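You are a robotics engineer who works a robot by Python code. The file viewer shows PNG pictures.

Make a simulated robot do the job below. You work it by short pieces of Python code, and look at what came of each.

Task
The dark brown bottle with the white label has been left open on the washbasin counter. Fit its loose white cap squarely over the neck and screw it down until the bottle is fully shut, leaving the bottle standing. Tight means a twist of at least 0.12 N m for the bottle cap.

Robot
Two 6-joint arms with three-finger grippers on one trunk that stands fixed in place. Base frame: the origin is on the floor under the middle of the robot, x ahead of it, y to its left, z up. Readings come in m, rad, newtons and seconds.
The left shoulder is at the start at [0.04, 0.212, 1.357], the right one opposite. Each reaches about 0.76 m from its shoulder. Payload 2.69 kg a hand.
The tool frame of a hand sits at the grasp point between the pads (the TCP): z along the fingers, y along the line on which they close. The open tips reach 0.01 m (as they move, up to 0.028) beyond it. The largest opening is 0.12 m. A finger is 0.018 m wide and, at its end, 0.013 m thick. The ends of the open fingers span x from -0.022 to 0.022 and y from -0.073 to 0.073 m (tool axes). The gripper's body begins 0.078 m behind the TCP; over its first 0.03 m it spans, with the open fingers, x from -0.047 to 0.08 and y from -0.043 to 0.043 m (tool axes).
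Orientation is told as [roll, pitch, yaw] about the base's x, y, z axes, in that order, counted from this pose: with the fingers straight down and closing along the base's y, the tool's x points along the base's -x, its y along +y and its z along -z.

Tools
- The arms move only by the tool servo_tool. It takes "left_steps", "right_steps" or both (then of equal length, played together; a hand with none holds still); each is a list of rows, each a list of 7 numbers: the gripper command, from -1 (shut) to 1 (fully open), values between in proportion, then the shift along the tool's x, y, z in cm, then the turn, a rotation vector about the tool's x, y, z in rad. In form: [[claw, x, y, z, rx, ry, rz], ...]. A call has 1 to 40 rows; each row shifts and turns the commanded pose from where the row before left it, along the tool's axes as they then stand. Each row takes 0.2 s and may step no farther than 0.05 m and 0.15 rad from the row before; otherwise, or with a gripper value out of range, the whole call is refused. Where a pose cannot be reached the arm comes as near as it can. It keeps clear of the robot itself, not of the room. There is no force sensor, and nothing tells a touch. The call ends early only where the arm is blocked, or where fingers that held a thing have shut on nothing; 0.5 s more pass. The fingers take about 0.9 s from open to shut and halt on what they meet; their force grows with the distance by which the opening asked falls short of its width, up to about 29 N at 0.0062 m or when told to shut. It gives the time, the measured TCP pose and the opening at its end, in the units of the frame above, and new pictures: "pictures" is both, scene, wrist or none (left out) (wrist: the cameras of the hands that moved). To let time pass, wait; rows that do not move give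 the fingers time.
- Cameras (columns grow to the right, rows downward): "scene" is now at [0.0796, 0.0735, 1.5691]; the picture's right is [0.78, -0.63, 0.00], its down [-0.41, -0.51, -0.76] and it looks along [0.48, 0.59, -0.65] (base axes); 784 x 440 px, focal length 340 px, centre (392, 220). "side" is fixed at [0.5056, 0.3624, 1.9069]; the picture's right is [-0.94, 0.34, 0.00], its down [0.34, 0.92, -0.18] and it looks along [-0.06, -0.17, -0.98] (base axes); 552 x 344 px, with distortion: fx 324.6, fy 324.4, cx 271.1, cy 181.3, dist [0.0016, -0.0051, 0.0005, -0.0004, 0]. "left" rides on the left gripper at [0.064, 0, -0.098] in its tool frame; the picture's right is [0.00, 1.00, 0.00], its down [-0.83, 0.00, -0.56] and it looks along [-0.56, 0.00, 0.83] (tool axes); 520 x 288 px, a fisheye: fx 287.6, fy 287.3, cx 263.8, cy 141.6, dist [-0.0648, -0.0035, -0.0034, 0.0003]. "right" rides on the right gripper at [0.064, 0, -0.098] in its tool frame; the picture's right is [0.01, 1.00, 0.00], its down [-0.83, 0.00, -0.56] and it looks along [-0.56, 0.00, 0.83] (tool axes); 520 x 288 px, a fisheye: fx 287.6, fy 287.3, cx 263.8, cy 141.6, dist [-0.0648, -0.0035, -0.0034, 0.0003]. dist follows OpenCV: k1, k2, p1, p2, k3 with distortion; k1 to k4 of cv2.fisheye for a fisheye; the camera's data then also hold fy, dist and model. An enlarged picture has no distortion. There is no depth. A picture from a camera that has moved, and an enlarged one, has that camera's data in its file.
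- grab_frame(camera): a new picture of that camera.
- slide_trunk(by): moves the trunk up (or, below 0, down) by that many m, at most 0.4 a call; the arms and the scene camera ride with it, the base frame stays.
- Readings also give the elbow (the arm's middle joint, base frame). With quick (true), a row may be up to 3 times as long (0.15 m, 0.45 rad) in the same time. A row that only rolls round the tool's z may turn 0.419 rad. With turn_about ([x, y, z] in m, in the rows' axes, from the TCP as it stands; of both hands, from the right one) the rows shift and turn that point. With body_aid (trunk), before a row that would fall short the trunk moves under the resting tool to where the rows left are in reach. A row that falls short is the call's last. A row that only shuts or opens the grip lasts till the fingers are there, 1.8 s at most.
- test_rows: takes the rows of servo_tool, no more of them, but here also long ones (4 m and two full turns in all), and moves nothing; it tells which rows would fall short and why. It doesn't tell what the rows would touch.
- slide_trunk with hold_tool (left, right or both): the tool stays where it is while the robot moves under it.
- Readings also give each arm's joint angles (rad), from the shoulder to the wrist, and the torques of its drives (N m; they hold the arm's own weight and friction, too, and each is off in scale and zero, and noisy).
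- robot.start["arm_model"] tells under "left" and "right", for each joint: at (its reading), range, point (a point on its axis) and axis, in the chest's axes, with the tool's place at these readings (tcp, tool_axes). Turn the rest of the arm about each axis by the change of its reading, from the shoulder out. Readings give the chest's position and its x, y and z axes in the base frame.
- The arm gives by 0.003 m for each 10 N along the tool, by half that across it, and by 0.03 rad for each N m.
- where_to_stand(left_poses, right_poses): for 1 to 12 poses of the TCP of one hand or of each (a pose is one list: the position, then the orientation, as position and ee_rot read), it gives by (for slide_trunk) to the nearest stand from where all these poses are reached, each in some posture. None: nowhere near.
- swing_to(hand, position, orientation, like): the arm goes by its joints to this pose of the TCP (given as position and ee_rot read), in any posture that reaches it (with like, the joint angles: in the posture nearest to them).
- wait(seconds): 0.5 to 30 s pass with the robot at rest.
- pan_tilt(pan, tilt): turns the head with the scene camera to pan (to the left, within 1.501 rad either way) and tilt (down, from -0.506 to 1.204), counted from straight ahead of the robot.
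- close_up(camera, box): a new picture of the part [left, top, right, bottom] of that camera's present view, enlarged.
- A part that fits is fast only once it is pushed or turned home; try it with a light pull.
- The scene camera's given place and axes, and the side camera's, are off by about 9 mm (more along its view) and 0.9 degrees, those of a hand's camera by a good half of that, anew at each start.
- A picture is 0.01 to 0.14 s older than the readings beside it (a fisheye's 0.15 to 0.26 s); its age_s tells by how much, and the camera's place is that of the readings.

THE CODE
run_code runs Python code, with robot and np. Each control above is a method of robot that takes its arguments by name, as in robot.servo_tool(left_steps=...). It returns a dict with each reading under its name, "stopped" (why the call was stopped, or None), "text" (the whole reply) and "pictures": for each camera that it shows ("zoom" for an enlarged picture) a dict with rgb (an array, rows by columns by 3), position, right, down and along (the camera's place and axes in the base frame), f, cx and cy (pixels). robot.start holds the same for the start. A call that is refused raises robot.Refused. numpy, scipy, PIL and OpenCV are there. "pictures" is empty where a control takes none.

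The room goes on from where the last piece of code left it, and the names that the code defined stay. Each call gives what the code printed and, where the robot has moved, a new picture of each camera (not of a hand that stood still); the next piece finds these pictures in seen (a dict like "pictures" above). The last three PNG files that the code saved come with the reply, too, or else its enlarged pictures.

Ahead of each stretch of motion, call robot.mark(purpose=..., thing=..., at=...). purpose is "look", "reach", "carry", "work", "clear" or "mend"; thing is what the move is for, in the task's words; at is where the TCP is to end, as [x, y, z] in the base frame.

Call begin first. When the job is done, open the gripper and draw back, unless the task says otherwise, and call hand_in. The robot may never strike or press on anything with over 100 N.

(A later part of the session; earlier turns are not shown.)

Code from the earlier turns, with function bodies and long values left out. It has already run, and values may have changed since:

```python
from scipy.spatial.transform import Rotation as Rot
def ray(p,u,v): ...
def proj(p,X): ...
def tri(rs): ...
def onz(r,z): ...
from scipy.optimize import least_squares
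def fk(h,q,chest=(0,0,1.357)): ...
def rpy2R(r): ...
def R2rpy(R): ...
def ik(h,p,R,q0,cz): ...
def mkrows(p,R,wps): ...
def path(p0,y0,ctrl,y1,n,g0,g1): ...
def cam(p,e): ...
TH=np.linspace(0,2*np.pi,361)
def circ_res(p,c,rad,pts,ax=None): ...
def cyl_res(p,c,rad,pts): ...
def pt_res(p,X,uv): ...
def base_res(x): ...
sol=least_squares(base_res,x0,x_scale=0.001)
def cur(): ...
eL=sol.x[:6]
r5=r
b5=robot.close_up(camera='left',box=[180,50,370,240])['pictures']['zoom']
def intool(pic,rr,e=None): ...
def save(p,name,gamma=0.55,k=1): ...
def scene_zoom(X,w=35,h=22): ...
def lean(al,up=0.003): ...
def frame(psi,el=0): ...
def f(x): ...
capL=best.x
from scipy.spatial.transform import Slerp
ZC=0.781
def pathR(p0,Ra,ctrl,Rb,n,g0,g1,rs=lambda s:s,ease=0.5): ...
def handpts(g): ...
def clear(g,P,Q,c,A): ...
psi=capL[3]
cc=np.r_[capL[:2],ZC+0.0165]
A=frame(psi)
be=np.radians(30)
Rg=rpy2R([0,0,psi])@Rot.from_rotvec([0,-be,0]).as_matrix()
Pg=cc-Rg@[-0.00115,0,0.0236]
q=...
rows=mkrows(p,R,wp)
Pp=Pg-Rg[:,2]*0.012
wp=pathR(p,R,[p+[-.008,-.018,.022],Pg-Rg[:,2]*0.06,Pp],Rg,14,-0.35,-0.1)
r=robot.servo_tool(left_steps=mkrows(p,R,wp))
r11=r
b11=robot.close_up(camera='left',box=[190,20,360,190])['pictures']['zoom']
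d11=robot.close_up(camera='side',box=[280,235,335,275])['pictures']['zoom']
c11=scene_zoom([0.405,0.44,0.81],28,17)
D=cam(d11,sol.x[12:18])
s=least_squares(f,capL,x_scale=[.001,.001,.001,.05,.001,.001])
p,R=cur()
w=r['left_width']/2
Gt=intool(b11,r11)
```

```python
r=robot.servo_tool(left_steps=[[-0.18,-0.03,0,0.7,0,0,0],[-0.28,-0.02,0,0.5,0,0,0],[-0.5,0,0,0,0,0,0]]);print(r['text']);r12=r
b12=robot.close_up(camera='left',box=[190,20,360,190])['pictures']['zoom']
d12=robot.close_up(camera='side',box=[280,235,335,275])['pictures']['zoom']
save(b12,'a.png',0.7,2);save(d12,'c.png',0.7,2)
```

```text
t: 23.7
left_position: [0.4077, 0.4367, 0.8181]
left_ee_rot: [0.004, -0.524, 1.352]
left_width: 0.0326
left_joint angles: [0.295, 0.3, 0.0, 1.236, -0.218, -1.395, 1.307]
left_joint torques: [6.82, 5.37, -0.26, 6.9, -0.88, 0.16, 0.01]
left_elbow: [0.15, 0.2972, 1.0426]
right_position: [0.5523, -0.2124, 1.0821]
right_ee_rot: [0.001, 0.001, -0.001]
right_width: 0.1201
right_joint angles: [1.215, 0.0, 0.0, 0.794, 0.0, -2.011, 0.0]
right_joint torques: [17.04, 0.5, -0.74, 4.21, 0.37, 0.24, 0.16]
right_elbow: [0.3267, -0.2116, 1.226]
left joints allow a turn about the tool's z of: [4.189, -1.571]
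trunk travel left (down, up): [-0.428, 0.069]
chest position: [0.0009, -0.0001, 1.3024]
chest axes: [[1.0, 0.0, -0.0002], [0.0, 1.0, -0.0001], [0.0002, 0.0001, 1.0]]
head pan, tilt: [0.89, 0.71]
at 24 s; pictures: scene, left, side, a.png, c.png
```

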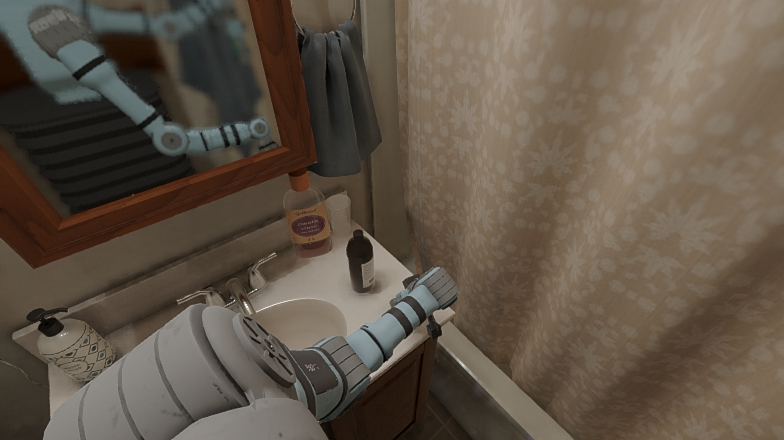

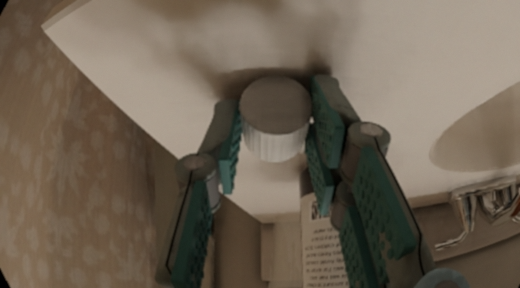

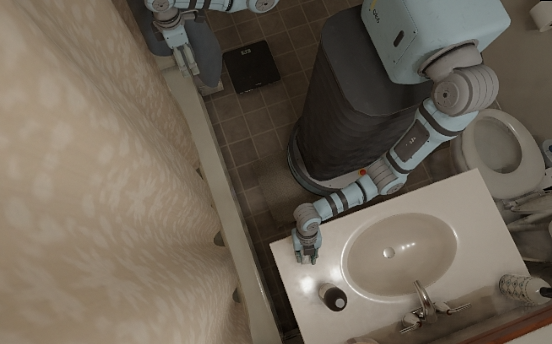

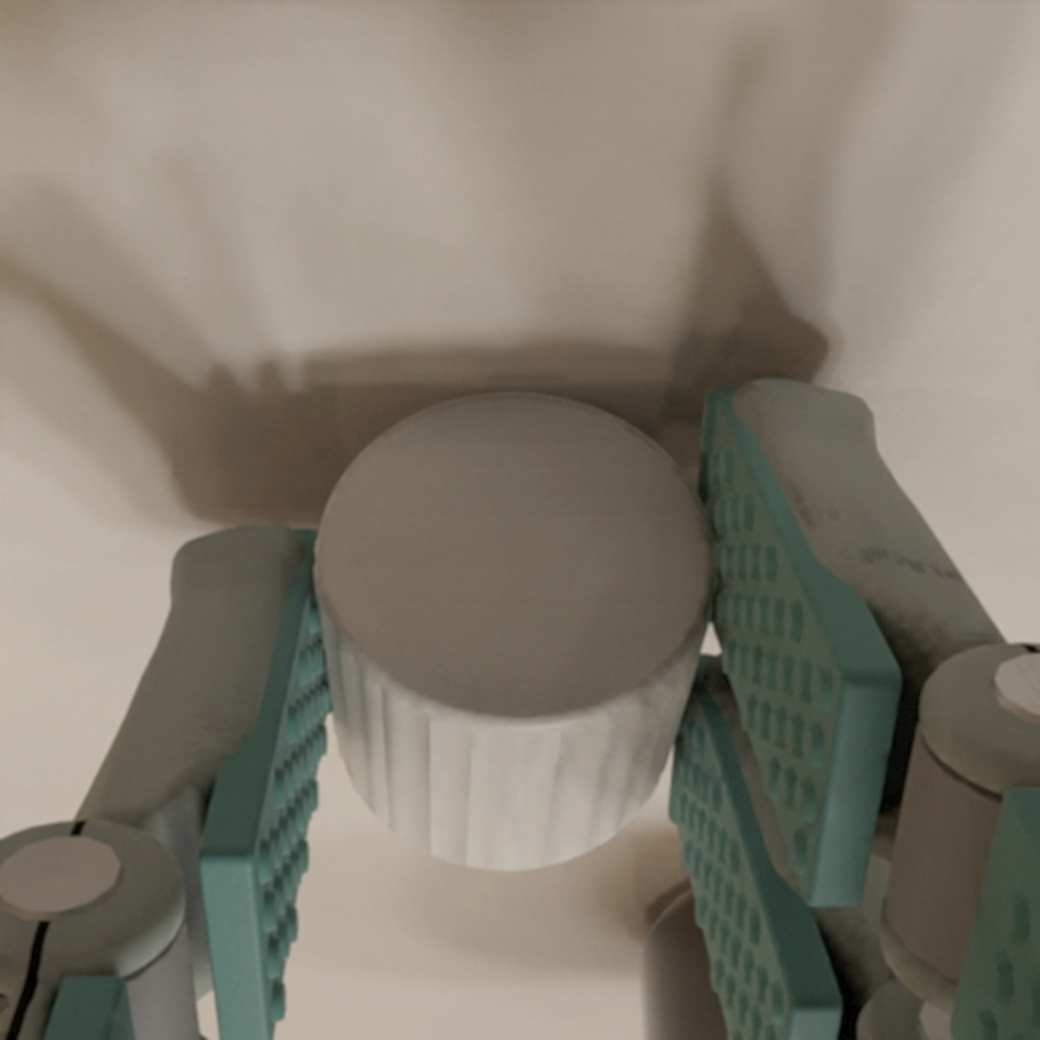

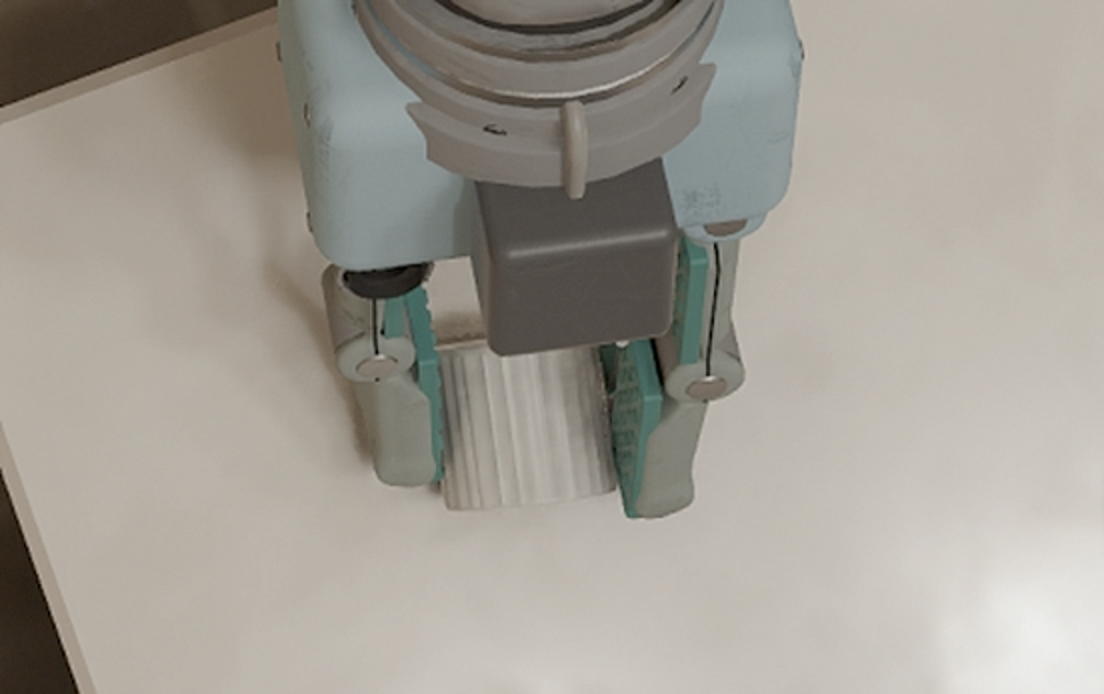

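```python
p,R=cur()
ct=np.array([-0.0012,0,0.0238]);At=R.T@frame(1.352);c0=p+R@ct;print(c0,At)
cp=np.array([ct+At@[.0165*np.cos(t),.0165*np.sin(t),z] for t in TH[::10] for z in(-.0152,.0152)])
def low(Q,g=-0.45): return ((handpts(g)-ct)@Q.T)[:,2].min(),((cp-ct)@Q.T)[:,2].min()
def ori(yaw,pit): return rpy2R([0,0,yaw])@Rot.from_rotvec([0,pit,0]).as_matrix()
for d in (-30,0,45,50,53,56,60):print(d,low(ori(3,np.radians(d))))
zc=c0[2]-0.0165
wp=[];n=20
for i in range(1,n+1):
    t=i/n;s=0.6*t+0.4*(3*t*t-2*t**3)
    Q=ori(1.352+(3.0-1.352)*s,np.radians(-30+82*s))
    h=zc-min(low(Q))+0.0025*s+0.010*np.sin(np.pi*t)**0.5
    wp.append((-0.5,np.r_[c0[:2],h]-Q@ct,Q))
q=r['left_joint angles']
for g,P,Q in wp:
    q,e=ik('left',P,Q,q,1.302);X=P+handpts(-.45)@Q.T;J=fk('left',q,(0,0,1.302))[2]
    print(P,q,round(e,4),round(np.hypot(X[:,0]-.378,X[:,1]-.577).min()-.033,3),J[3],J[5])
rows=mkrows(p,R,wp);print(np.linalg.norm(np.array(rows)[:,4:],axis=1).max())
print(robot.test_rows(left_steps=rows)['text'])
```

```text
[0.4104 0.4494 0.7981] [[ 0.5003 -0.     -0.8658]
 [-0.0035  1.     -0.002 ]
 [ 0.8658  0.004   0.5003]]
-30 (np.float64(-0.0143712812921102), np.float64(-0.016505945614860098))
0 (np.float64(-0.003199999999999998), np.float64(-0.02189121372028078))
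45 (np.float64(-0.01697056274847714), np.float64(-0.018947645254137738))
50 (np.float64(-0.017990644767871666), np.float64(-0.017828698155784188))
53 (np.float64(-0.018537426683070245), np.float64(-0.017091611275771454))
56 (np.float64(-0.019033398800251258), np.float64(-0.016307677477275163))
60 (np.float64(-0.019613328398716323), np.float64(-0.015233626433751946))
[0.4085 0.4375 0.8234] [ 0.3272  0.3191  0.      1.2197 -0.1599 -1.4402  1.3307] 0.0 0.07 [0.1554 0.3038 1.0474] [0.3919 0.3378 1.0193]
[0.4093 0.4386 0.8265] [ 0.3651  0.3415  0.      1.1847 -0.0936 -1.4775  1.3626] 0.0 0.072 [0.1643 0.31   1.054 ] [0.4001 0.3488 1.0276]
[0.4101 0.4399 0.8292] [ 0.4046  0.3679  0.      1.1404 -0.0174 -1.5072  1.4012] 0.0 0.073 [0.1729 0.3173 1.0616] [0.4077 0.3623 1.0355]
[0.4108 0.4414 0.8317] [ 0.4431  0.398   0.      1.0897  0.0681 -1.5275  1.4451] 0.0 0.063 [0.1806 0.3255 1.0698] [0.4138 0.3779 1.0427]
[0.4112 0.4431 0.8338] [ 0.4775  0.4316  0.      1.0357  0.1621 -1.537   1.4927] 0.0 0.051 [0.1867 0.3345 1.0784] [0.4175 0.3955 1.0489]
[0.4114 0.4449 0.8356] [ 0.5048  0.4681  0.      0.9827  0.2641 -1.5355  1.5427] 0.0 0.04 [0.1906 0.3441 1.0865] [0.4182 0.4144 1.0538]
[0.4112 0.4468 0.8371] [ 0.5215  0.5069  0.      0.9356  0.3734 -1.5234  1.5943] 0.0 0.029 [0.1915 0.3542 1.0937] [0.4154 0.4339 1.057 ]
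[0.4107 0.4487 0.8381] [ 0.5238  0.5473  0.      0.9002  0.4903 -1.5014  1.648 ] 0.0 0.019 [0.189  0.3644 1.0992] [0.4088 0.453  1.0585]
[0.4098 0.4505 0.8387] [ 0.5083  0.5887  0.      0.8813  0.6145 -1.4693  1.7049] 0.0 0.012 [0.1826 0.3746 1.1026] [0.3984 0.471  1.0579]
[0.4085 0.4521 0.8389] [ 0.4729  0.6299  0.      0.8816  0.7451 -1.4251  1.7659] 0.0 0.015 [0.1723 0.3845 1.1038] [0.3845 0.4867 1.0552]
[0.4069 0.4535 0.8385] [ 0.4177  0.6698  0.      0.9009  0.8797 -1.3657  1.8305] 0.0 0.007 [0.1583 0.3938 1.1033] [0.3678 0.4995 1.0505]
[0.4052 0.4545 0.8378] [ 0.3453  0.7066  0.      0.9353  1.0136 -1.2878  1.896 ] 0.0 -0.0 [0.1413 0.4022 1.1017] [0.349  0.5088 1.0438]
[0.4032 0.4551 0.8366] [ 0.2609  0.7383  0.      0.9796  1.1414 -1.1903  1.9578] 0.0 0.002 [0.1224 0.4091 1.0998] [0.3289 0.5143 1.0354]
[0.4013 0.4553 0.835 ] [ 0.1711  0.7626  0.      1.0279  1.2579 -1.0759  2.0111] 0.0 0.011 [0.1031 0.4143 1.098 ] [0.3087 0.5161 1.0256]
[0.3994 0.4553 0.8331] [ 0.083   0.7773  0.      1.0751  1.3599 -0.9505  2.052 ] 0.0 0.02 [0.0847 0.4174 1.0962] [0.2891 0.5143 1.0145]
[0.3976 0.4549 0.8308] [ 0.0031  0.7812  0.      1.1171  1.4465 -0.8219  2.0779] 0.0 0.029 [0.0681 0.4183 1.0941] [0.271  0.5096 1.0027]
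[0.396  0.4543 0.8283] [-0.0641  0.7742  0.      1.1511  1.5201 -0.6977  2.0867] 0.0 0.039 [0.054  0.4168 1.0912] [0.2548 0.5026 0.9905]
[0.3946 0.4535 0.8255] [-0.1164  0.7576  0.      1.1751  1.5859 -0.5841  2.0763] 0.0 0.044 [0.0425 0.4133 1.0874] [0.2409 0.4942 0.9782]
[0.3935 0.4527 0.8224] [-0.1534  0.7337  0.      1.1878  1.6522 -0.4855  2.0427] 0.0 0.042 [0.0339 0.4081 1.0827] [0.2296 0.4852 0.9661]
[0.3926 0.4519 0.8181] [-0.1742  0.7034  0.      1.1844  1.7328 -0.4059  1.9741] 0.0 0.044 [0.0283 0.4015 1.0772] [0.2206 0.4764 0.9537]
0.13072051757286154
every row is in reach
at 24 s; pictures: scene, side
```

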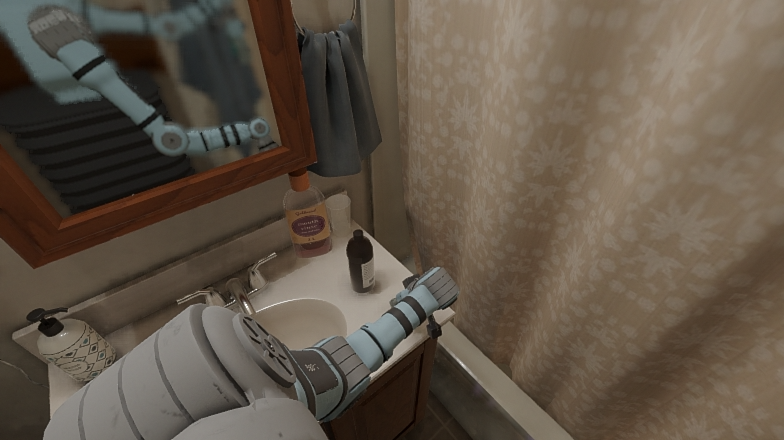

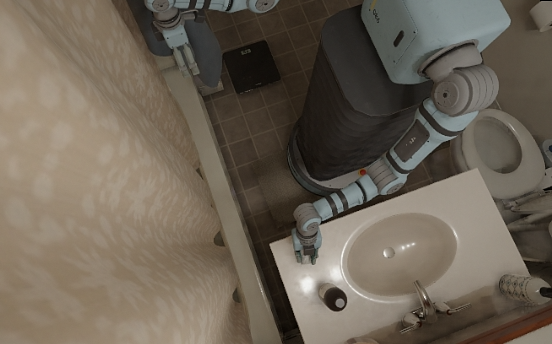

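```python
Rf=ori(3.5,np.radians(52));sl=Slerp([0,1],Rot.from_matrix([R,Rf]))
wp=[];n=20
for i in range(1,n+1):
    t=i/n;s=0.6*t+0.4*(3*t*t-2*t**3)
    Q=sl(min(s,1)).as_matrix()
    h=zc-min(low(Q))+0.0025*s+0.010*max(0,np.sin(np.pi*t))**0.5
    wp.append((-0.5,np.r_[c0[:2],h]-Q@ct,Q))
q=r['left_joint angles'];mc=1
for g,P,Q in wp:
    q,e=ik('left',P,Q,q,1.302);X=P+handpts(-.45)@Q.T;J=fk('left',q,(0,0,1.302))[2]
    cl=np.hypot(X[:,0]-.378,X[:,1]-.577).min()-.033;mc=min(mc,cl)
    print(P,q,round(e,4),round(cl,3),J[3],J[5])
rows=mkrows(p,R,wp);print(np.linalg.norm(np.array(rows)[:,4:],axis=1).max())
print(robot.test_rows(left_steps=rows)['text'])
```

```text
[0.4075 0.4373 0.8229] [ 0.2876  0.3205  0.      1.2671 -0.1671 -1.411   1.367 ] 0.0 0.071 [0.1452 0.3042 1.0432] [0.3822 0.3351 1.0165]
[0.4073 0.438  0.8254] [ 0.2757  0.3456  0.      1.2953 -0.1072 -1.4161  1.4411] 0.0 0.072 [0.1415 0.3112 1.0443] [0.3789 0.3423 1.0219]
[0.407  0.4387 0.8277] [ 0.2602  0.3743  0.      1.3242 -0.0408 -1.4147  1.528 ] 0.0 0.074 [0.1367 0.319  1.0456] [0.3745 0.3502 1.0269]
[0.4065 0.4395 0.8297] [ 0.2403  0.4059  0.      1.3536  0.0305 -1.4049  1.627 ] 0.0 0.071 [0.1308 0.3276 1.0471] [0.3687 0.3587 1.0312]
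[0.4059 0.4404 0.8315] [ 0.2154  0.4401  0.      1.3834  0.1045 -1.3852  1.7371] 0.0 0.067 [0.1235 0.3367 1.049 ] [0.3616 0.3674 1.0347]
[0.4052 0.4412 0.8332] [ 0.1853  0.4758  0.      1.4131  0.1786 -1.3544  1.8568] 0.0 0.066 [0.115  0.3461 1.0511] [0.3532 0.3759 1.0372]
[0.4044 0.442  0.8345] [ 0.15    0.5119  0.      1.4417  0.2496 -1.3109  1.9846] 0.0 0.066 [0.1053 0.3554 1.0536] [0.3436 0.384  1.0383]
[0.4035 0.4428 0.8356] [ 0.1099  0.5467  0.      1.4685  0.314  -1.2548  2.1188] 0.0 0.058 [0.0948 0.3642 1.0563] [0.333  0.3913 1.038 ]
[0.4024 0.4435 0.8363] [ 0.0661  0.5787  0.      1.4928  0.3683 -1.1871  2.2577] 0.0 0.054 [0.0836 0.3722 1.0591] [0.3217 0.3975 1.0361]
[0.4014 0.444  0.8365] [ 0.0201  0.6059  0.      1.5136  0.4093 -1.1098  2.4   ] 0.0 0.052 [0.0723 0.3788 1.0618] [0.3099 0.4024 1.0327]
[0.4003 0.4444 0.8363] [-0.026   0.6266  0.      1.5302  0.4343 -1.026   2.5448] 0.0 0.054 [0.0613 0.3837 1.064 ] [0.298  0.4057 1.0277]
[0.3992 0.4447 0.8357] [-0.07    0.6396  0.      1.5424  0.4414 -0.9395  2.6915] 0.0 0.059 [0.0509 0.3868 1.0656] [0.2864 0.4075 1.0214]
[0.3981 0.4448 0.8354] [-0.1108  0.6458  0.      1.5527  0.4303 -0.856   2.8417] 0.0 0.065 [0.0414 0.3883 1.0664] [0.2755 0.4076 1.0147]
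[0.3971 0.4448 0.8348] [-0.1461  0.6439  0.      1.5584  0.4002 -0.7769  2.9941] 0.0 0.063 [0.033  0.3878 1.0662] [0.2655 0.4063 1.0073]
[0.3963 0.4447 0.8335] [-0.1332  0.6414  0.      1.4694  0.4785 -0.661   3.002 ] 0.0182 0.063 [0.036  0.3872 1.0657] [0.2633 0.4183 0.9935]
[0.3955 0.4445 0.8317] [-0.1329  0.6375  0.      1.3853  0.5698 -0.5324  3.002 ] 0.0325 0.064 [0.036  0.3863 1.065 ] [0.2561 0.4289 0.9778]
[0.3948 0.4441 0.8294] [-0.1387  0.625   0.      1.315   0.6539 -0.4101  3.002 ] 0.0422 0.065 [0.0343 0.3834 1.0629] [0.2465 0.4345 0.9619]
[0.3943 0.4438 0.8267] [-0.1441  0.6045  0.      1.2574  0.7258 -0.3024  3.002 ] 0.0484 0.066 [0.0325 0.3785 1.0595] [0.2372 0.4354 0.9467]
[0.3939 0.4434 0.8235] [-0.1462  0.5791  0.      1.2096  0.7847 -0.2113  3.002 ] 0.0519 0.064 [0.0314 0.3723 1.0554] [0.2294 0.4328 0.9329]
[0.3935 0.443  0.8181] [-0.1418  0.548   0.      1.1634  0.8268 -0.1343  3.002 ] 0.0524 0.061 [0.0318 0.3646 1.0505] [0.2236 0.4272 0.9196]
0.1441521711635278
left hand would fall short: row 15, 16, 17, 18, 19, 20 (row 15: joint 6 at its end (1 is at the shoulder); short by 0.002 m and 0.105 rad; another posture of the arm reaches the last pose; with body_aid the robot looks for a place from which the rows are in reach)
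at 24 s; pictures: scene, side
```

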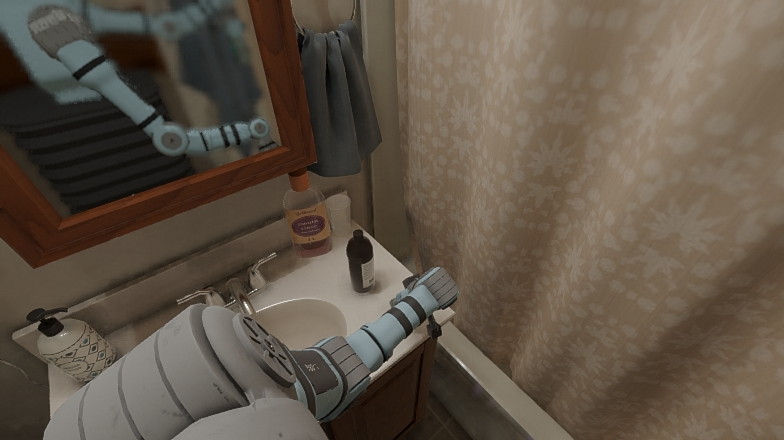

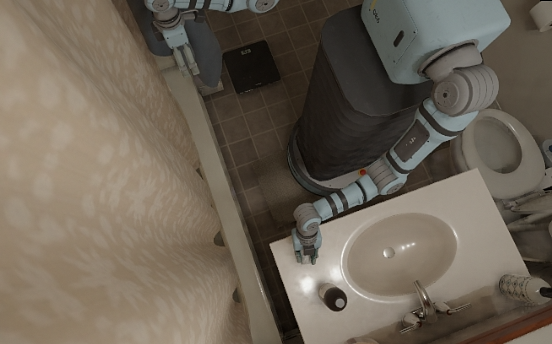

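```python
Rf=ori(3.1,np.radians(52));sl=Slerp([0,1],Rot.from_matrix([R,Rf]))
wp=[];n=19
for i in range(1,n+1):
    t=i/n;s=0.6*t+0.4*(3*t*t-2*t**3)
    Q=sl(min(s,1)).as_matrix()
    h=zc-min(low(Q))+0.003*s+0.010*max(0,np.sin(np.pi*t))**0.5
    wp.append((-0.5,np.r_[c0[0],c0[1]-0.008*s,h]-Q@ct,Q))
q=r['left_joint angles'];mc=1;me=0
for g,P,Q in wp:
    q,e=ik('left',P,Q,q,1.302);X=P+handpts(-.45)@Q.T
    cl=np.hypot(X[:,0]-.378,X[:,1]-.577).min()-.033;mc=min(mc,cl);me=max(me,e)
print(q,mc,me)
rows=mkrows(p,R,wp);print(np.linalg.norm(np.array(rows)[:,4:],axis=1).max())
t=robot.test_rows(left_steps=rows)['text'];print(t)
if 'every row' in t and mc>0.035 and me<1e-3:
    robot.mark(purpose='mend',thing='white bottle cap',at=list(map(float,wp[-1][1])))
    r=robot.servo_tool(left_steps=rows);print(r['text']);r13=r
    b13=robot.close_up(camera='left',box=[190,20,360,190])['pictures']['zoom']
    d13=robot.close_up(camera='side',box=[280,235,335,275])['pictures']['zoom']
    c13=scene_zoom([0.405,0.44,0.805],28,17)
    save(b13,'a.png',0.7,2);save(c13,'b.png',0.7);save(d13,'c.png',0.7,1)
```

```text
[-0.2204  0.6688  0.      1.3041  1.3455 -0.3038  2.4067] 0.0365991497823744 1.3177191911506947e-08
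0.13454162932027813
every row is in reach
t: 28.1
left_position: [0.3923, 0.4431, 0.8173]
left_ee_rot: [0.002, 0.911, 3.1]
left_width: 0.0326
left_joint angles: [-0.22, 0.668, 0.0, 1.297, 1.379, -0.3, 2.374]
left_joint torques: [3.19, 9.94, -0.32, 4.93, 0.23, 0.85, 0.1]
left_elbow: [0.0167, 0.3928, 1.0695]
right_position: [0.5522, -0.2123, 1.0821]
right_ee_rot: [0.001, 0.001, -0.001]
right_width: 0.1201
right_joint angles: [1.215, 0.0, 0.0, 0.794, 0.0, -2.011, 0.0]
right_joint torques: [17.62, 0.35, -0.43, 3.63, 0.36, 0.27, 0.13]
right_elbow: [0.3267, -0.2116, 1.226]
left joints allow a turn about the tool's z of: [5.411, -0.698]
trunk travel left (down, up): [-0.428, 0.069]
chest position: [0.0008, -0.0, 1.3024]
chest axes: [[1.0, 0.0, -0.0002], [0.0, 1.0, -0.0002], [0.0002, 0.0002, 1.0]]
head pan, tilt: [0.89, 0.71]
at 28 s; pictures: scene, left, side, a.png, b.png, c.png
```

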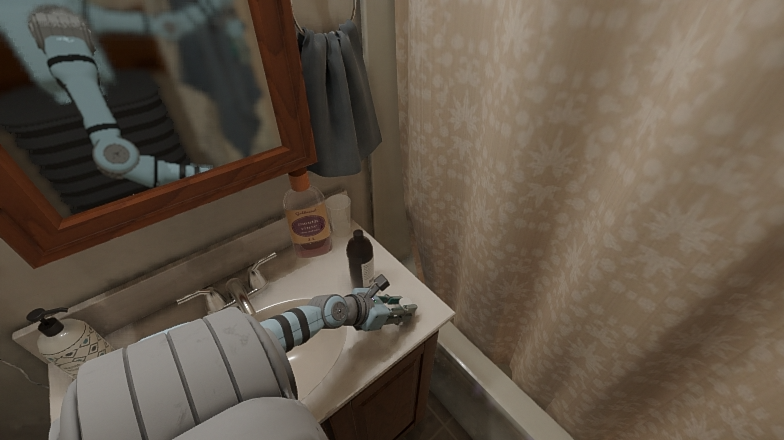

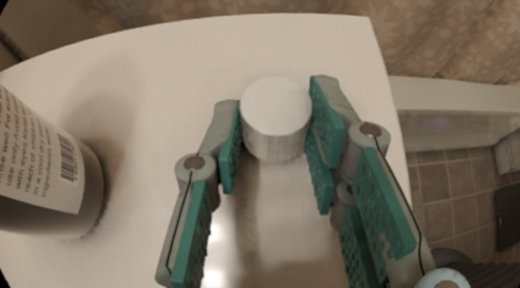

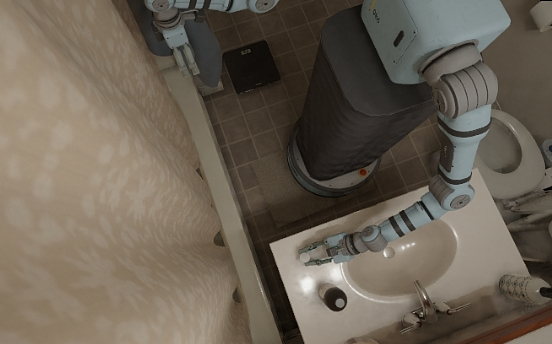

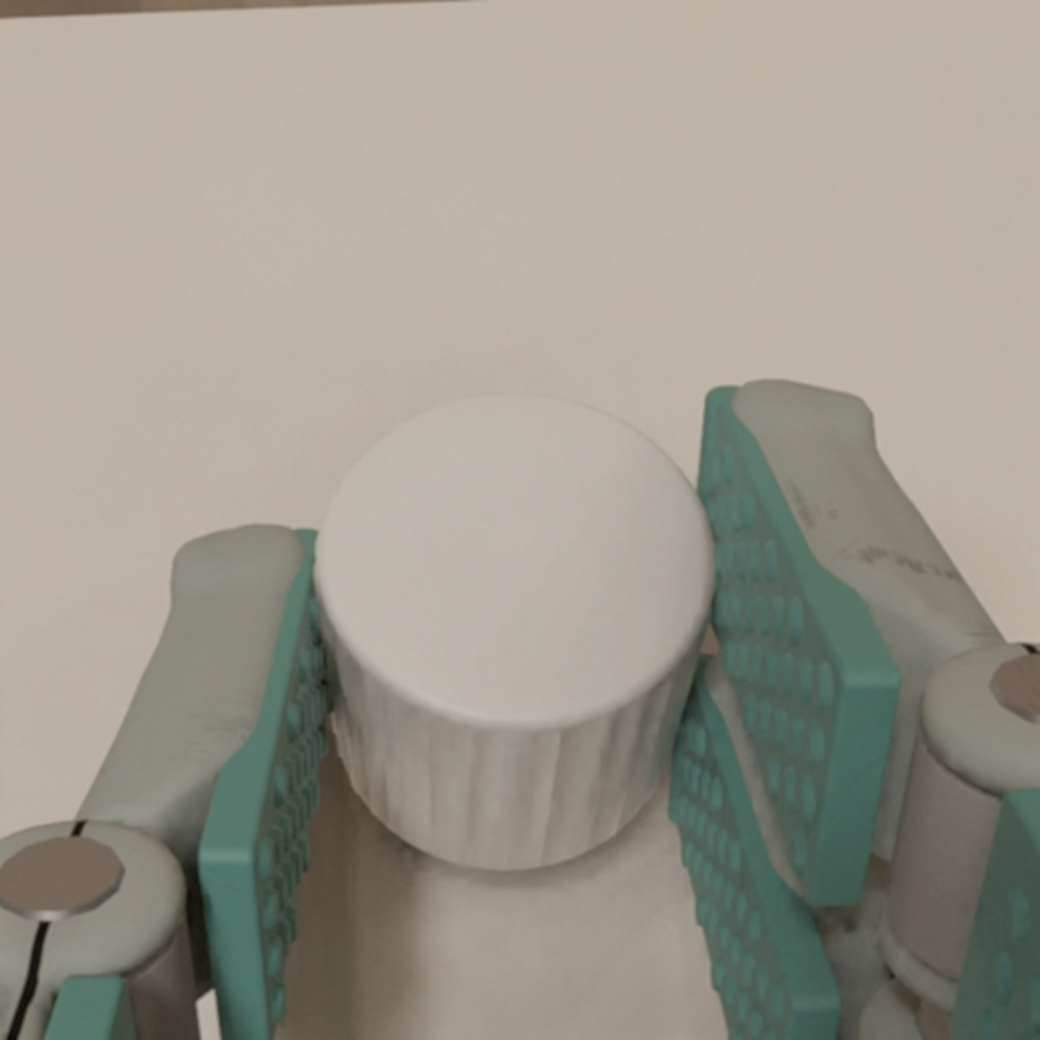

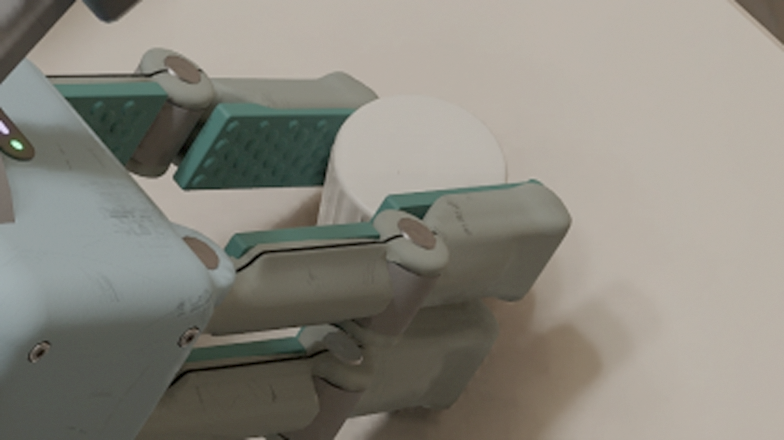

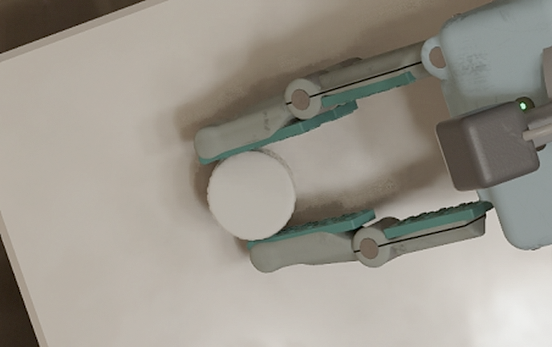

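```python
p,R=cur();cS=p+R@ct;print(cS)
Pf=np.array([cS[0]-0.001,cS[1],0.8225])
wp=[(-0.25,p,R)];n=9
for i in range(1,n+1):
    t=i/n;s=0.5*t+0.5*(3*t*t-2*t**3)
    Q=ori(3.1,0.911*(1-s));c=cS+s*(Pf+ori(3.1,0)@np.r_[0,0,ct[2]]-cS)
    wp.append((-0.25,c-Q@(ct*[1-s,1,1]),Q))
q=r['left_joint angles']
for g,P,Q in wp:
    q,e=ik('left',P,Q,q,1.302);X=P+handpts(g)@Q.T
    print(P,q,round(e,4),round(X[:,2].min()-ZC,4),round(np.hypot(X[:,0]-.378,X[:,1]-.577).min()-.033,3))
rows=mkrows(p,R,wp);rows[0]=[-0.25,0,0,0,0,0,0]
robot.mark(purpose='mend',thing='white bottle cap',at=list(map(float,Pf)))
r=robot.servo_tool(left_steps=rows);print(r['text']);r14=r
b14=robot.close_up(camera='left',box=[190,20,360,190])['pictures']['zoom']
c14=scene_zoom([0.408,0.44,0.805],28,17)
save(b14,'a.png',0.7,2);save(c14,'b.png',0.7)
```

```text
[0.4104 0.4423 0.8018]
[0.3923 0.4431 0.8173] [-0.2166  0.6671  0.      1.2899  1.3924 -0.3022  2.3564] 0.0 0.0024 0.056
[0.3932 0.443  0.8182] [-0.2032  0.6826  0.      1.3295  1.1538 -0.3802  2.6082] 0.0 0.0028 0.055
[0.3947 0.4429 0.8193] [-0.1698  0.698   0.      1.3647  0.985  -0.5148  2.788 ] 0.0 0.0035 0.056
[0.3965 0.4429 0.8204] [-0.1097  0.7035  0.      1.381   0.8845 -0.6895  2.8843] 0.0 0.0046 0.056
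[0.3987 0.4428 0.8215] [-0.0216  0.6922  0.      1.3665  0.8167 -0.8835  2.9199] 0.0 0.0061 0.056
[0.4012 0.4427 0.8222] [ 0.0879  0.6635  0.      1.3154  0.7518 -1.0734  2.9164] 0.0 0.0078 0.056
[0.4036 0.4426 0.8226] [ 0.2079  0.623   0.      1.2286  0.6766 -1.2366  2.8888] 0.0 0.0098 0.057
[0.406  0.4424 0.8228] [ 0.3269  0.5796  0.      1.1134  0.5924 -1.3568  2.849 ] 0.0 0.0116 0.058
[0.4079 0.4424 0.8227] [ 0.4349  0.5411  0.      0.984   0.5097 -1.4286  2.8075] 0.0 0.0133 0.057
[0.4094 0.4423 0.8225] [ 0.5211  0.513   0.      0.8644  0.4429 -1.4588  2.7737] 0.0 0.0145 0.056
t: 30.8
left_position: [0.4091, 0.4413, 0.8238]
left_ee_rot: [-0.004, -0.002, 3.106]
left_width: 0.0448
left_joint angles: [0.513, 0.515, 0.0, 0.887, 0.443, -1.471, 2.789]
left_joint torques: [7.92, 7.69, -0.21, 5.83, -0.03, 0.05, -0.01]
left_elbow: [0.1888, 0.3551, 1.0925]
right_position: [0.5527, -0.2112, 1.0809]
right_ee_rot: [0.001, 0.001, -0.001]
right_width: 0.1201
right_joint angles: [1.215, 0.0, 0.0, 0.794, -0.002, -2.011, 0.0]
right_joint torques: [17.34, 1.25, -0.8, 4.05, 0.38, 0.19, 0.17]
right_elbow: [0.3234, -0.214, 1.2235]
left joints allow a turn about the tool's z of: [5.76, -0.175]
trunk travel left (down, up): [-0.428, 0.069]
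chest position: [0.0012, -0.0002, 1.3024]
chest axes: [[1.0, 0.0, -0.0005], [0.0, 1.0, 0.0], [0.0005, 0.0, 1.0]]
head pan, tilt: [0.89, 0.71]
at 31 s; pictures: scene, left, side, a.png, b.png
```

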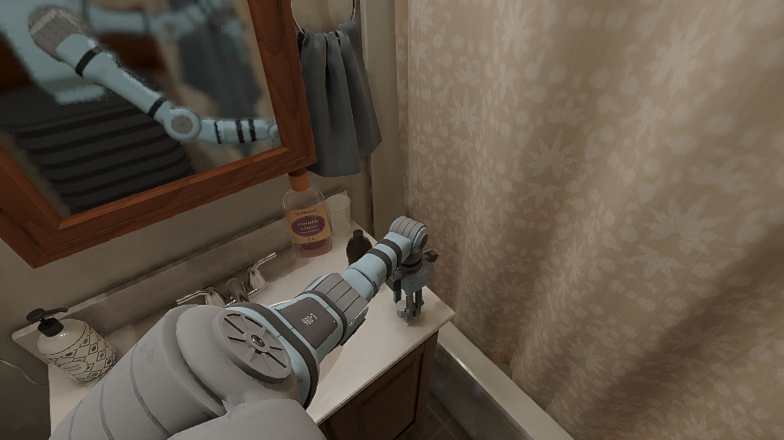

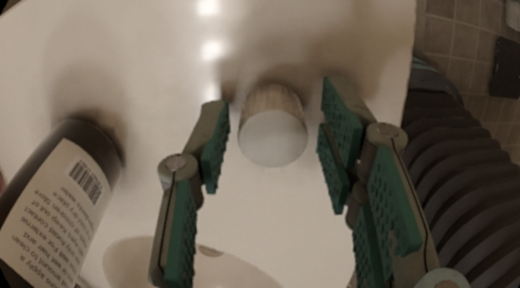

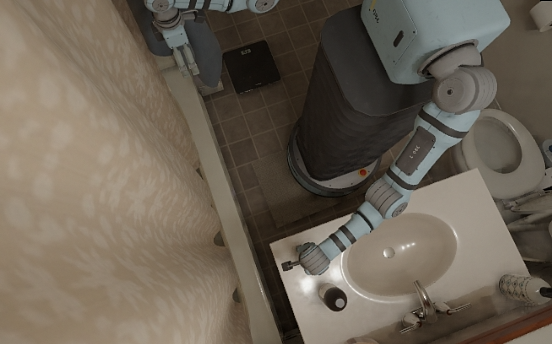

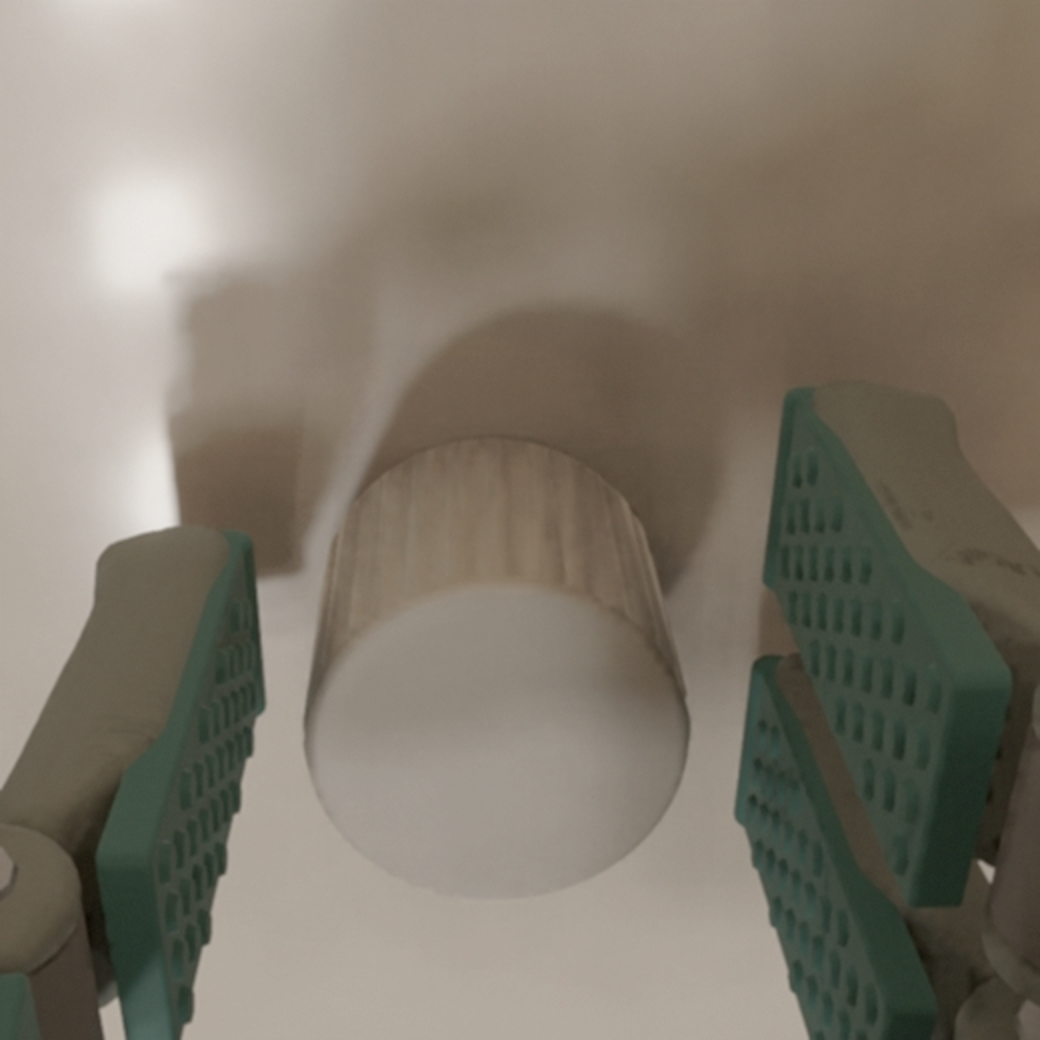

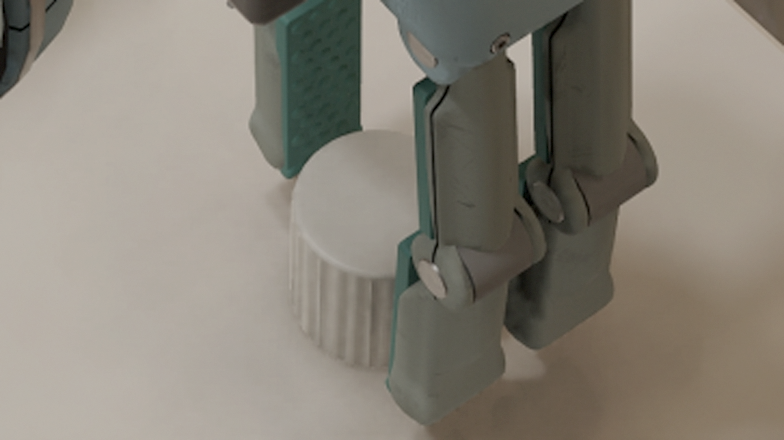

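```python
G=intool(b14,r14)
def f(c): return np.r_[circ_res(G,c,.0163,np.array([(304,735),(691,730),(497,580),(497,899)])/2),circ_res(G,c+[0,0,.0298],.0163,np.array([(487,436)])/2)]/.002
s=least_squares(f,np.array([0,0,0.01]),x_scale=.001);print(s.x,s.fun)
G=intool(b5,r5)
def f(c): return np.r_[circ_res(G,c,.0163,np.array([(340,465),(704,462),(520,312),(520,617)])/2),circ_res(G,c+[0,0,.0298],.0163,np.array([(510,181)])/2)]/.002
s5=least_squares(f,np.array([0,0,0.01]),x_scale=.001);print(s5.x,s5.fun)
```

```text
[-0.0043 -0.0008  0.0127] [ 0.4868  0.4788 -0.1997 -0.4629 -0.3044]
[0.0003 0.0003 0.0089] [ 0.1855  0.1817  0.0296 -0.1489 -0.1999]
at 31 s; pictures: none, as the robot has not moved
```

```python
p,R=cur()
robot.mark(purpose='reach',thing='white bottle cap',at=list(map(float,p+R@[-.0044,-.001,.001])))
r=robot.servo_tool(left_steps=[[-0.27,-0.3,-0.07,0.07,0,0,0.02],[-0.33,-0.14,-0.03,0.03,0,0,0.02],[-0.5,0,0,0,0,0,0]]);print(r['text']);r15=r
b15=robot.close_up(camera='left',box=[190,20,360,190])['pictures']['zoom']
c15=scene_zoom([0.408,0.44,0.805],28,17)
save(b15,'a.png',0.7,2);save(c15,'b.png',0.7)
p,R=cur()
wp=[];n=14;C=[p,p+[0.004,0,0.08],np.array([0.42,0.45,0.99]),np.array([0.425,0.51,1.03]),np.array([0.3783,0.5771,1.025])]
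for i in range(1,n+1):
    t=i/n;s=0.5*t+0.5*(3*t*t-2*t**3);B=C
    while len(B)>1:B=[(1-s)*u+s*v for u,v in zip(B[:-1],B[1:])]
    wp.append((-0.5,B[0],rpy2R([0,0,3.065+0.33*s**3])))
q=r['left_joint angles']
for g,P,Q in wp:
    q,e=ik('left',P,Q,q,1.302);print(P,q,round(e,4),round(np.hypot(P[0]-.378,P[1]-.577),3))
rows=mkrows(p,R,wp);print(robot.test_rows(left_steps=rows)['text'])
```

```text
t: 32.1
left_position: [0.4057, 0.4428, 0.8218]
left_ee_rot: [-0.003, 0.0, 3.066]
left_width: 0.0318
left_joint angles: [0.494, 0.52, 0.0, 0.906, 0.45, -1.473, 2.752]
left_joint torques: [7.87, 7.9, -0.24, 5.35, -0.08, 0.17, -0.02]
left_elbow: [0.1856, 0.3563, 1.0919]
right_position: [0.5524, -0.2112, 1.0812]
right_ee_rot: [0.001, 0.001, -0.001]
right_width: 0.1201
right_joint angles: [1.215, 0.0, 0.0, 0.794, 0.0, -2.011, 0.0]
right_joint torques: [17.22, 0.35, -0.05, 3.88, 0.35, 0.21, 0.1]
right_elbow: [0.3245, -0.2125, 1.2291]
left joints allow a turn about the tool's z of: [5.76, -0.175]
trunk travel left (down, up): [-0.428, 0.069]
chest position: [0.0009, -0.0001, 1.3024]
chest axes: [[1.0, 0.0, -0.0002], [0.0, 1.0, -0.0001], [0.0002, 0.0001, 1.0]]
head pan, tilt: [0.89, 0.71]
[0.4065 0.4429 0.8356] [ 0.4915  0.5345  0.      0.9574  0.4667 -1.52    2.767 ] 0.0 0.137
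[0.4076 0.4434 0.8538] [ 0.4864  0.5547  0.      1.0326  0.4847 -1.5869  2.7919] 0.0 0.137
[0.4092 0.4448 0.8753] [ 0.4908  0.5789  0.      1.1033  0.5059 -1.659   2.8165] 0.0 0.136
[0.411  0.4476 0.8991] [ 0.5071  0.6061  0.      1.1613  0.529  -1.731   2.8379] 0.0 0.134
[0.4129 0.4526 0.9237] [ 0.535   0.6355  0.      1.2008  0.5519 -1.7977  2.8542] 0.0 0.129
[0.4144 0.4602 0.9477] [ 0.5723  0.6664  0.      1.2185  0.5723 -1.8549  2.864 ] 0.0 0.122
[0.4152 0.4707 0.9696] [ 0.615   0.6984  0.      1.2145  0.5884 -1.8992  2.8671] 0.0 0.113
[0.4146 0.4841 0.9884] [ 0.6585  0.7314  0.      1.191   0.5994 -1.9285  2.865 ] 0.0 0.1
[0.4122 0.4998 1.0033] [ 0.6985  0.7653  0.      1.1525  0.6061 -1.9427  2.8601] 0.0 0.084
[0.4078 0.5169 1.0141] [ 0.7316  0.7998  0.      1.1047  0.6103 -1.9431  2.8555] 0.0 0.067
[0.4016 0.5344 1.0209] [ 0.7556  0.8342  0.      1.0533  0.6147 -1.9327  2.8537] 0.0 0.049
[0.3939 0.5511 1.0243] [ 0.7699  0.8671  0.      1.0037  0.6209 -1.9152  2.8562] 0.0 0.03
[0.3858 0.5657 1.0254] [ 0.7754  0.8968  0.      0.9606  0.6296 -1.8948  2.8624] 0.0 0.014
[0.3783 0.5771 1.025 ] [ 0.7747  0.9211  0.      0.9274  0.6394 -1.8759  2.8705] 0.0 0.0
every row is in reach
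at 32 s; pictures: scene, left, side, a.png, b.png
```

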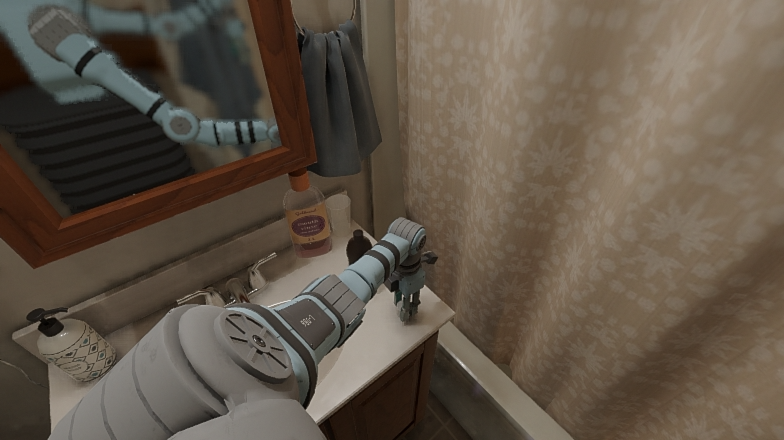

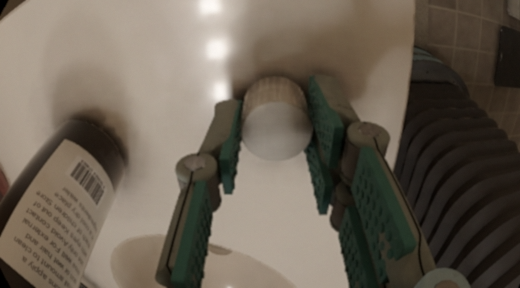

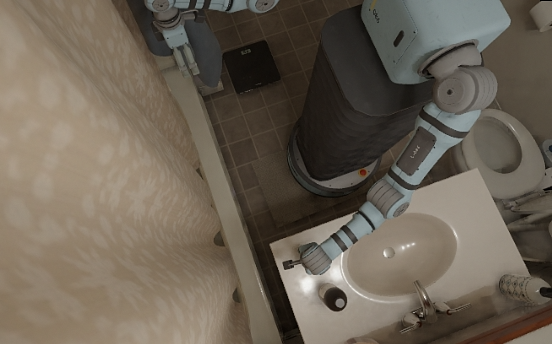

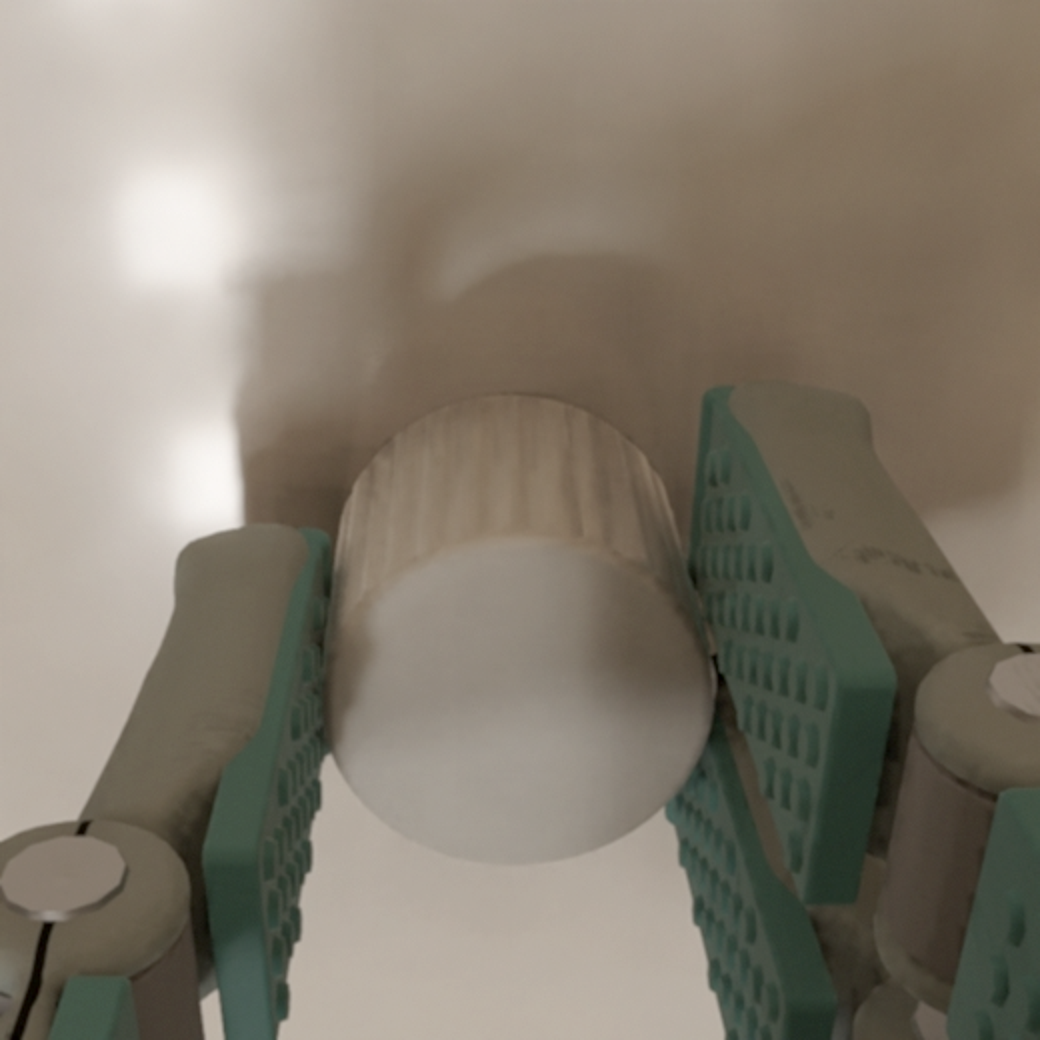

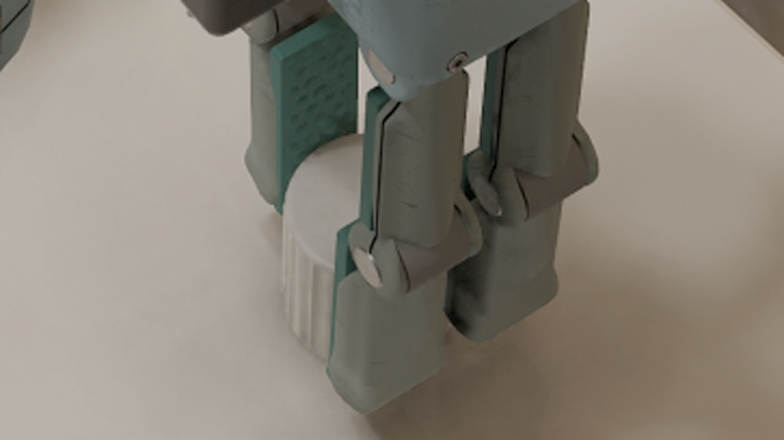

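```python
robot.mark(purpose='carry',thing='white bottle cap',at=[0.3783,0.5771,0.992])
wp=[];n=12;C=[p,p+[0.004,0,0.08],np.array([0.42,0.45,0.98]),np.array([0.418,0.50,1.025]),np.array([0.395,0.54,1.028])]
for i in range(1,n+1):
    t=i/n;s=0.5*t+0.5*(3*t*t-2*t**3);B=C
    while len(B)>1:B=[(1-s)*u+s*v for u,v in zip(B[:-1],B[1:])]
    wp.append((-0.5,B[0],rpy2R([0,0,3.065+0.22*s**3])))
rows=mkrows(p,rpy2R([-0.002,0,3.065]),wp);t=robot.test_rows(left_steps=rows)['text'];print(t)
if 'every row' in t:
    r=robot.servo_tool(left_steps=rows);print(r['text']);r16=r
    b16=robot.close_up(camera='left',box=[150,10,330,190])['pictures']['zoom']
    c16=scene_zoom([0.385,0.56,0.985],35,20)
    save(b16,'a.png',0.6,2);save(c16,'b.png',0.6)
```

```text
every row is in reach
t: 35.0
left_position: [0.3948, 0.5409, 1.0286]
left_ee_rot: [0.002, -0.001, -3.003]
left_width: 0.0318
left_joint angles: [0.749, 0.862, 0.0, 1.073, 0.642, -1.953, 2.88]
left_joint torques: [7.48, 10.84, -0.08, 5.19, -0.05, -0.01, 0.03]
left_elbow: [0.19, 0.4366, 1.181]
right_position: [0.5523, -0.2109, 1.0813]
right_ee_rot: [0.001, 0.001, -0.001]
right_width: 0.1201
right_joint angles: [1.215, 0.0, 0.0, 0.794, 0.0, -2.011, 0.0]
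right_joint torques: [17.48, 0.05, -0.31, 3.64, 0.26, 0.27, 0.12]
right_elbow: [0.3245, -0.2125, 1.2291]
left joints allow a turn about the tool's z of: [5.76, 0.0]
trunk travel left (down, up): [-0.428, 0.069]
chest position: [0.0008, 0.0003, 1.3024]
chest axes: [[1.0, 0.0, -0.0002], [0.0, 1.0, -0.0004], [0.0002, 0.0004, 1.0]]
head pan, tilt: [0.89, 0.71]
at 35 s; pictures: scene, left, side, a.png, b.png
```

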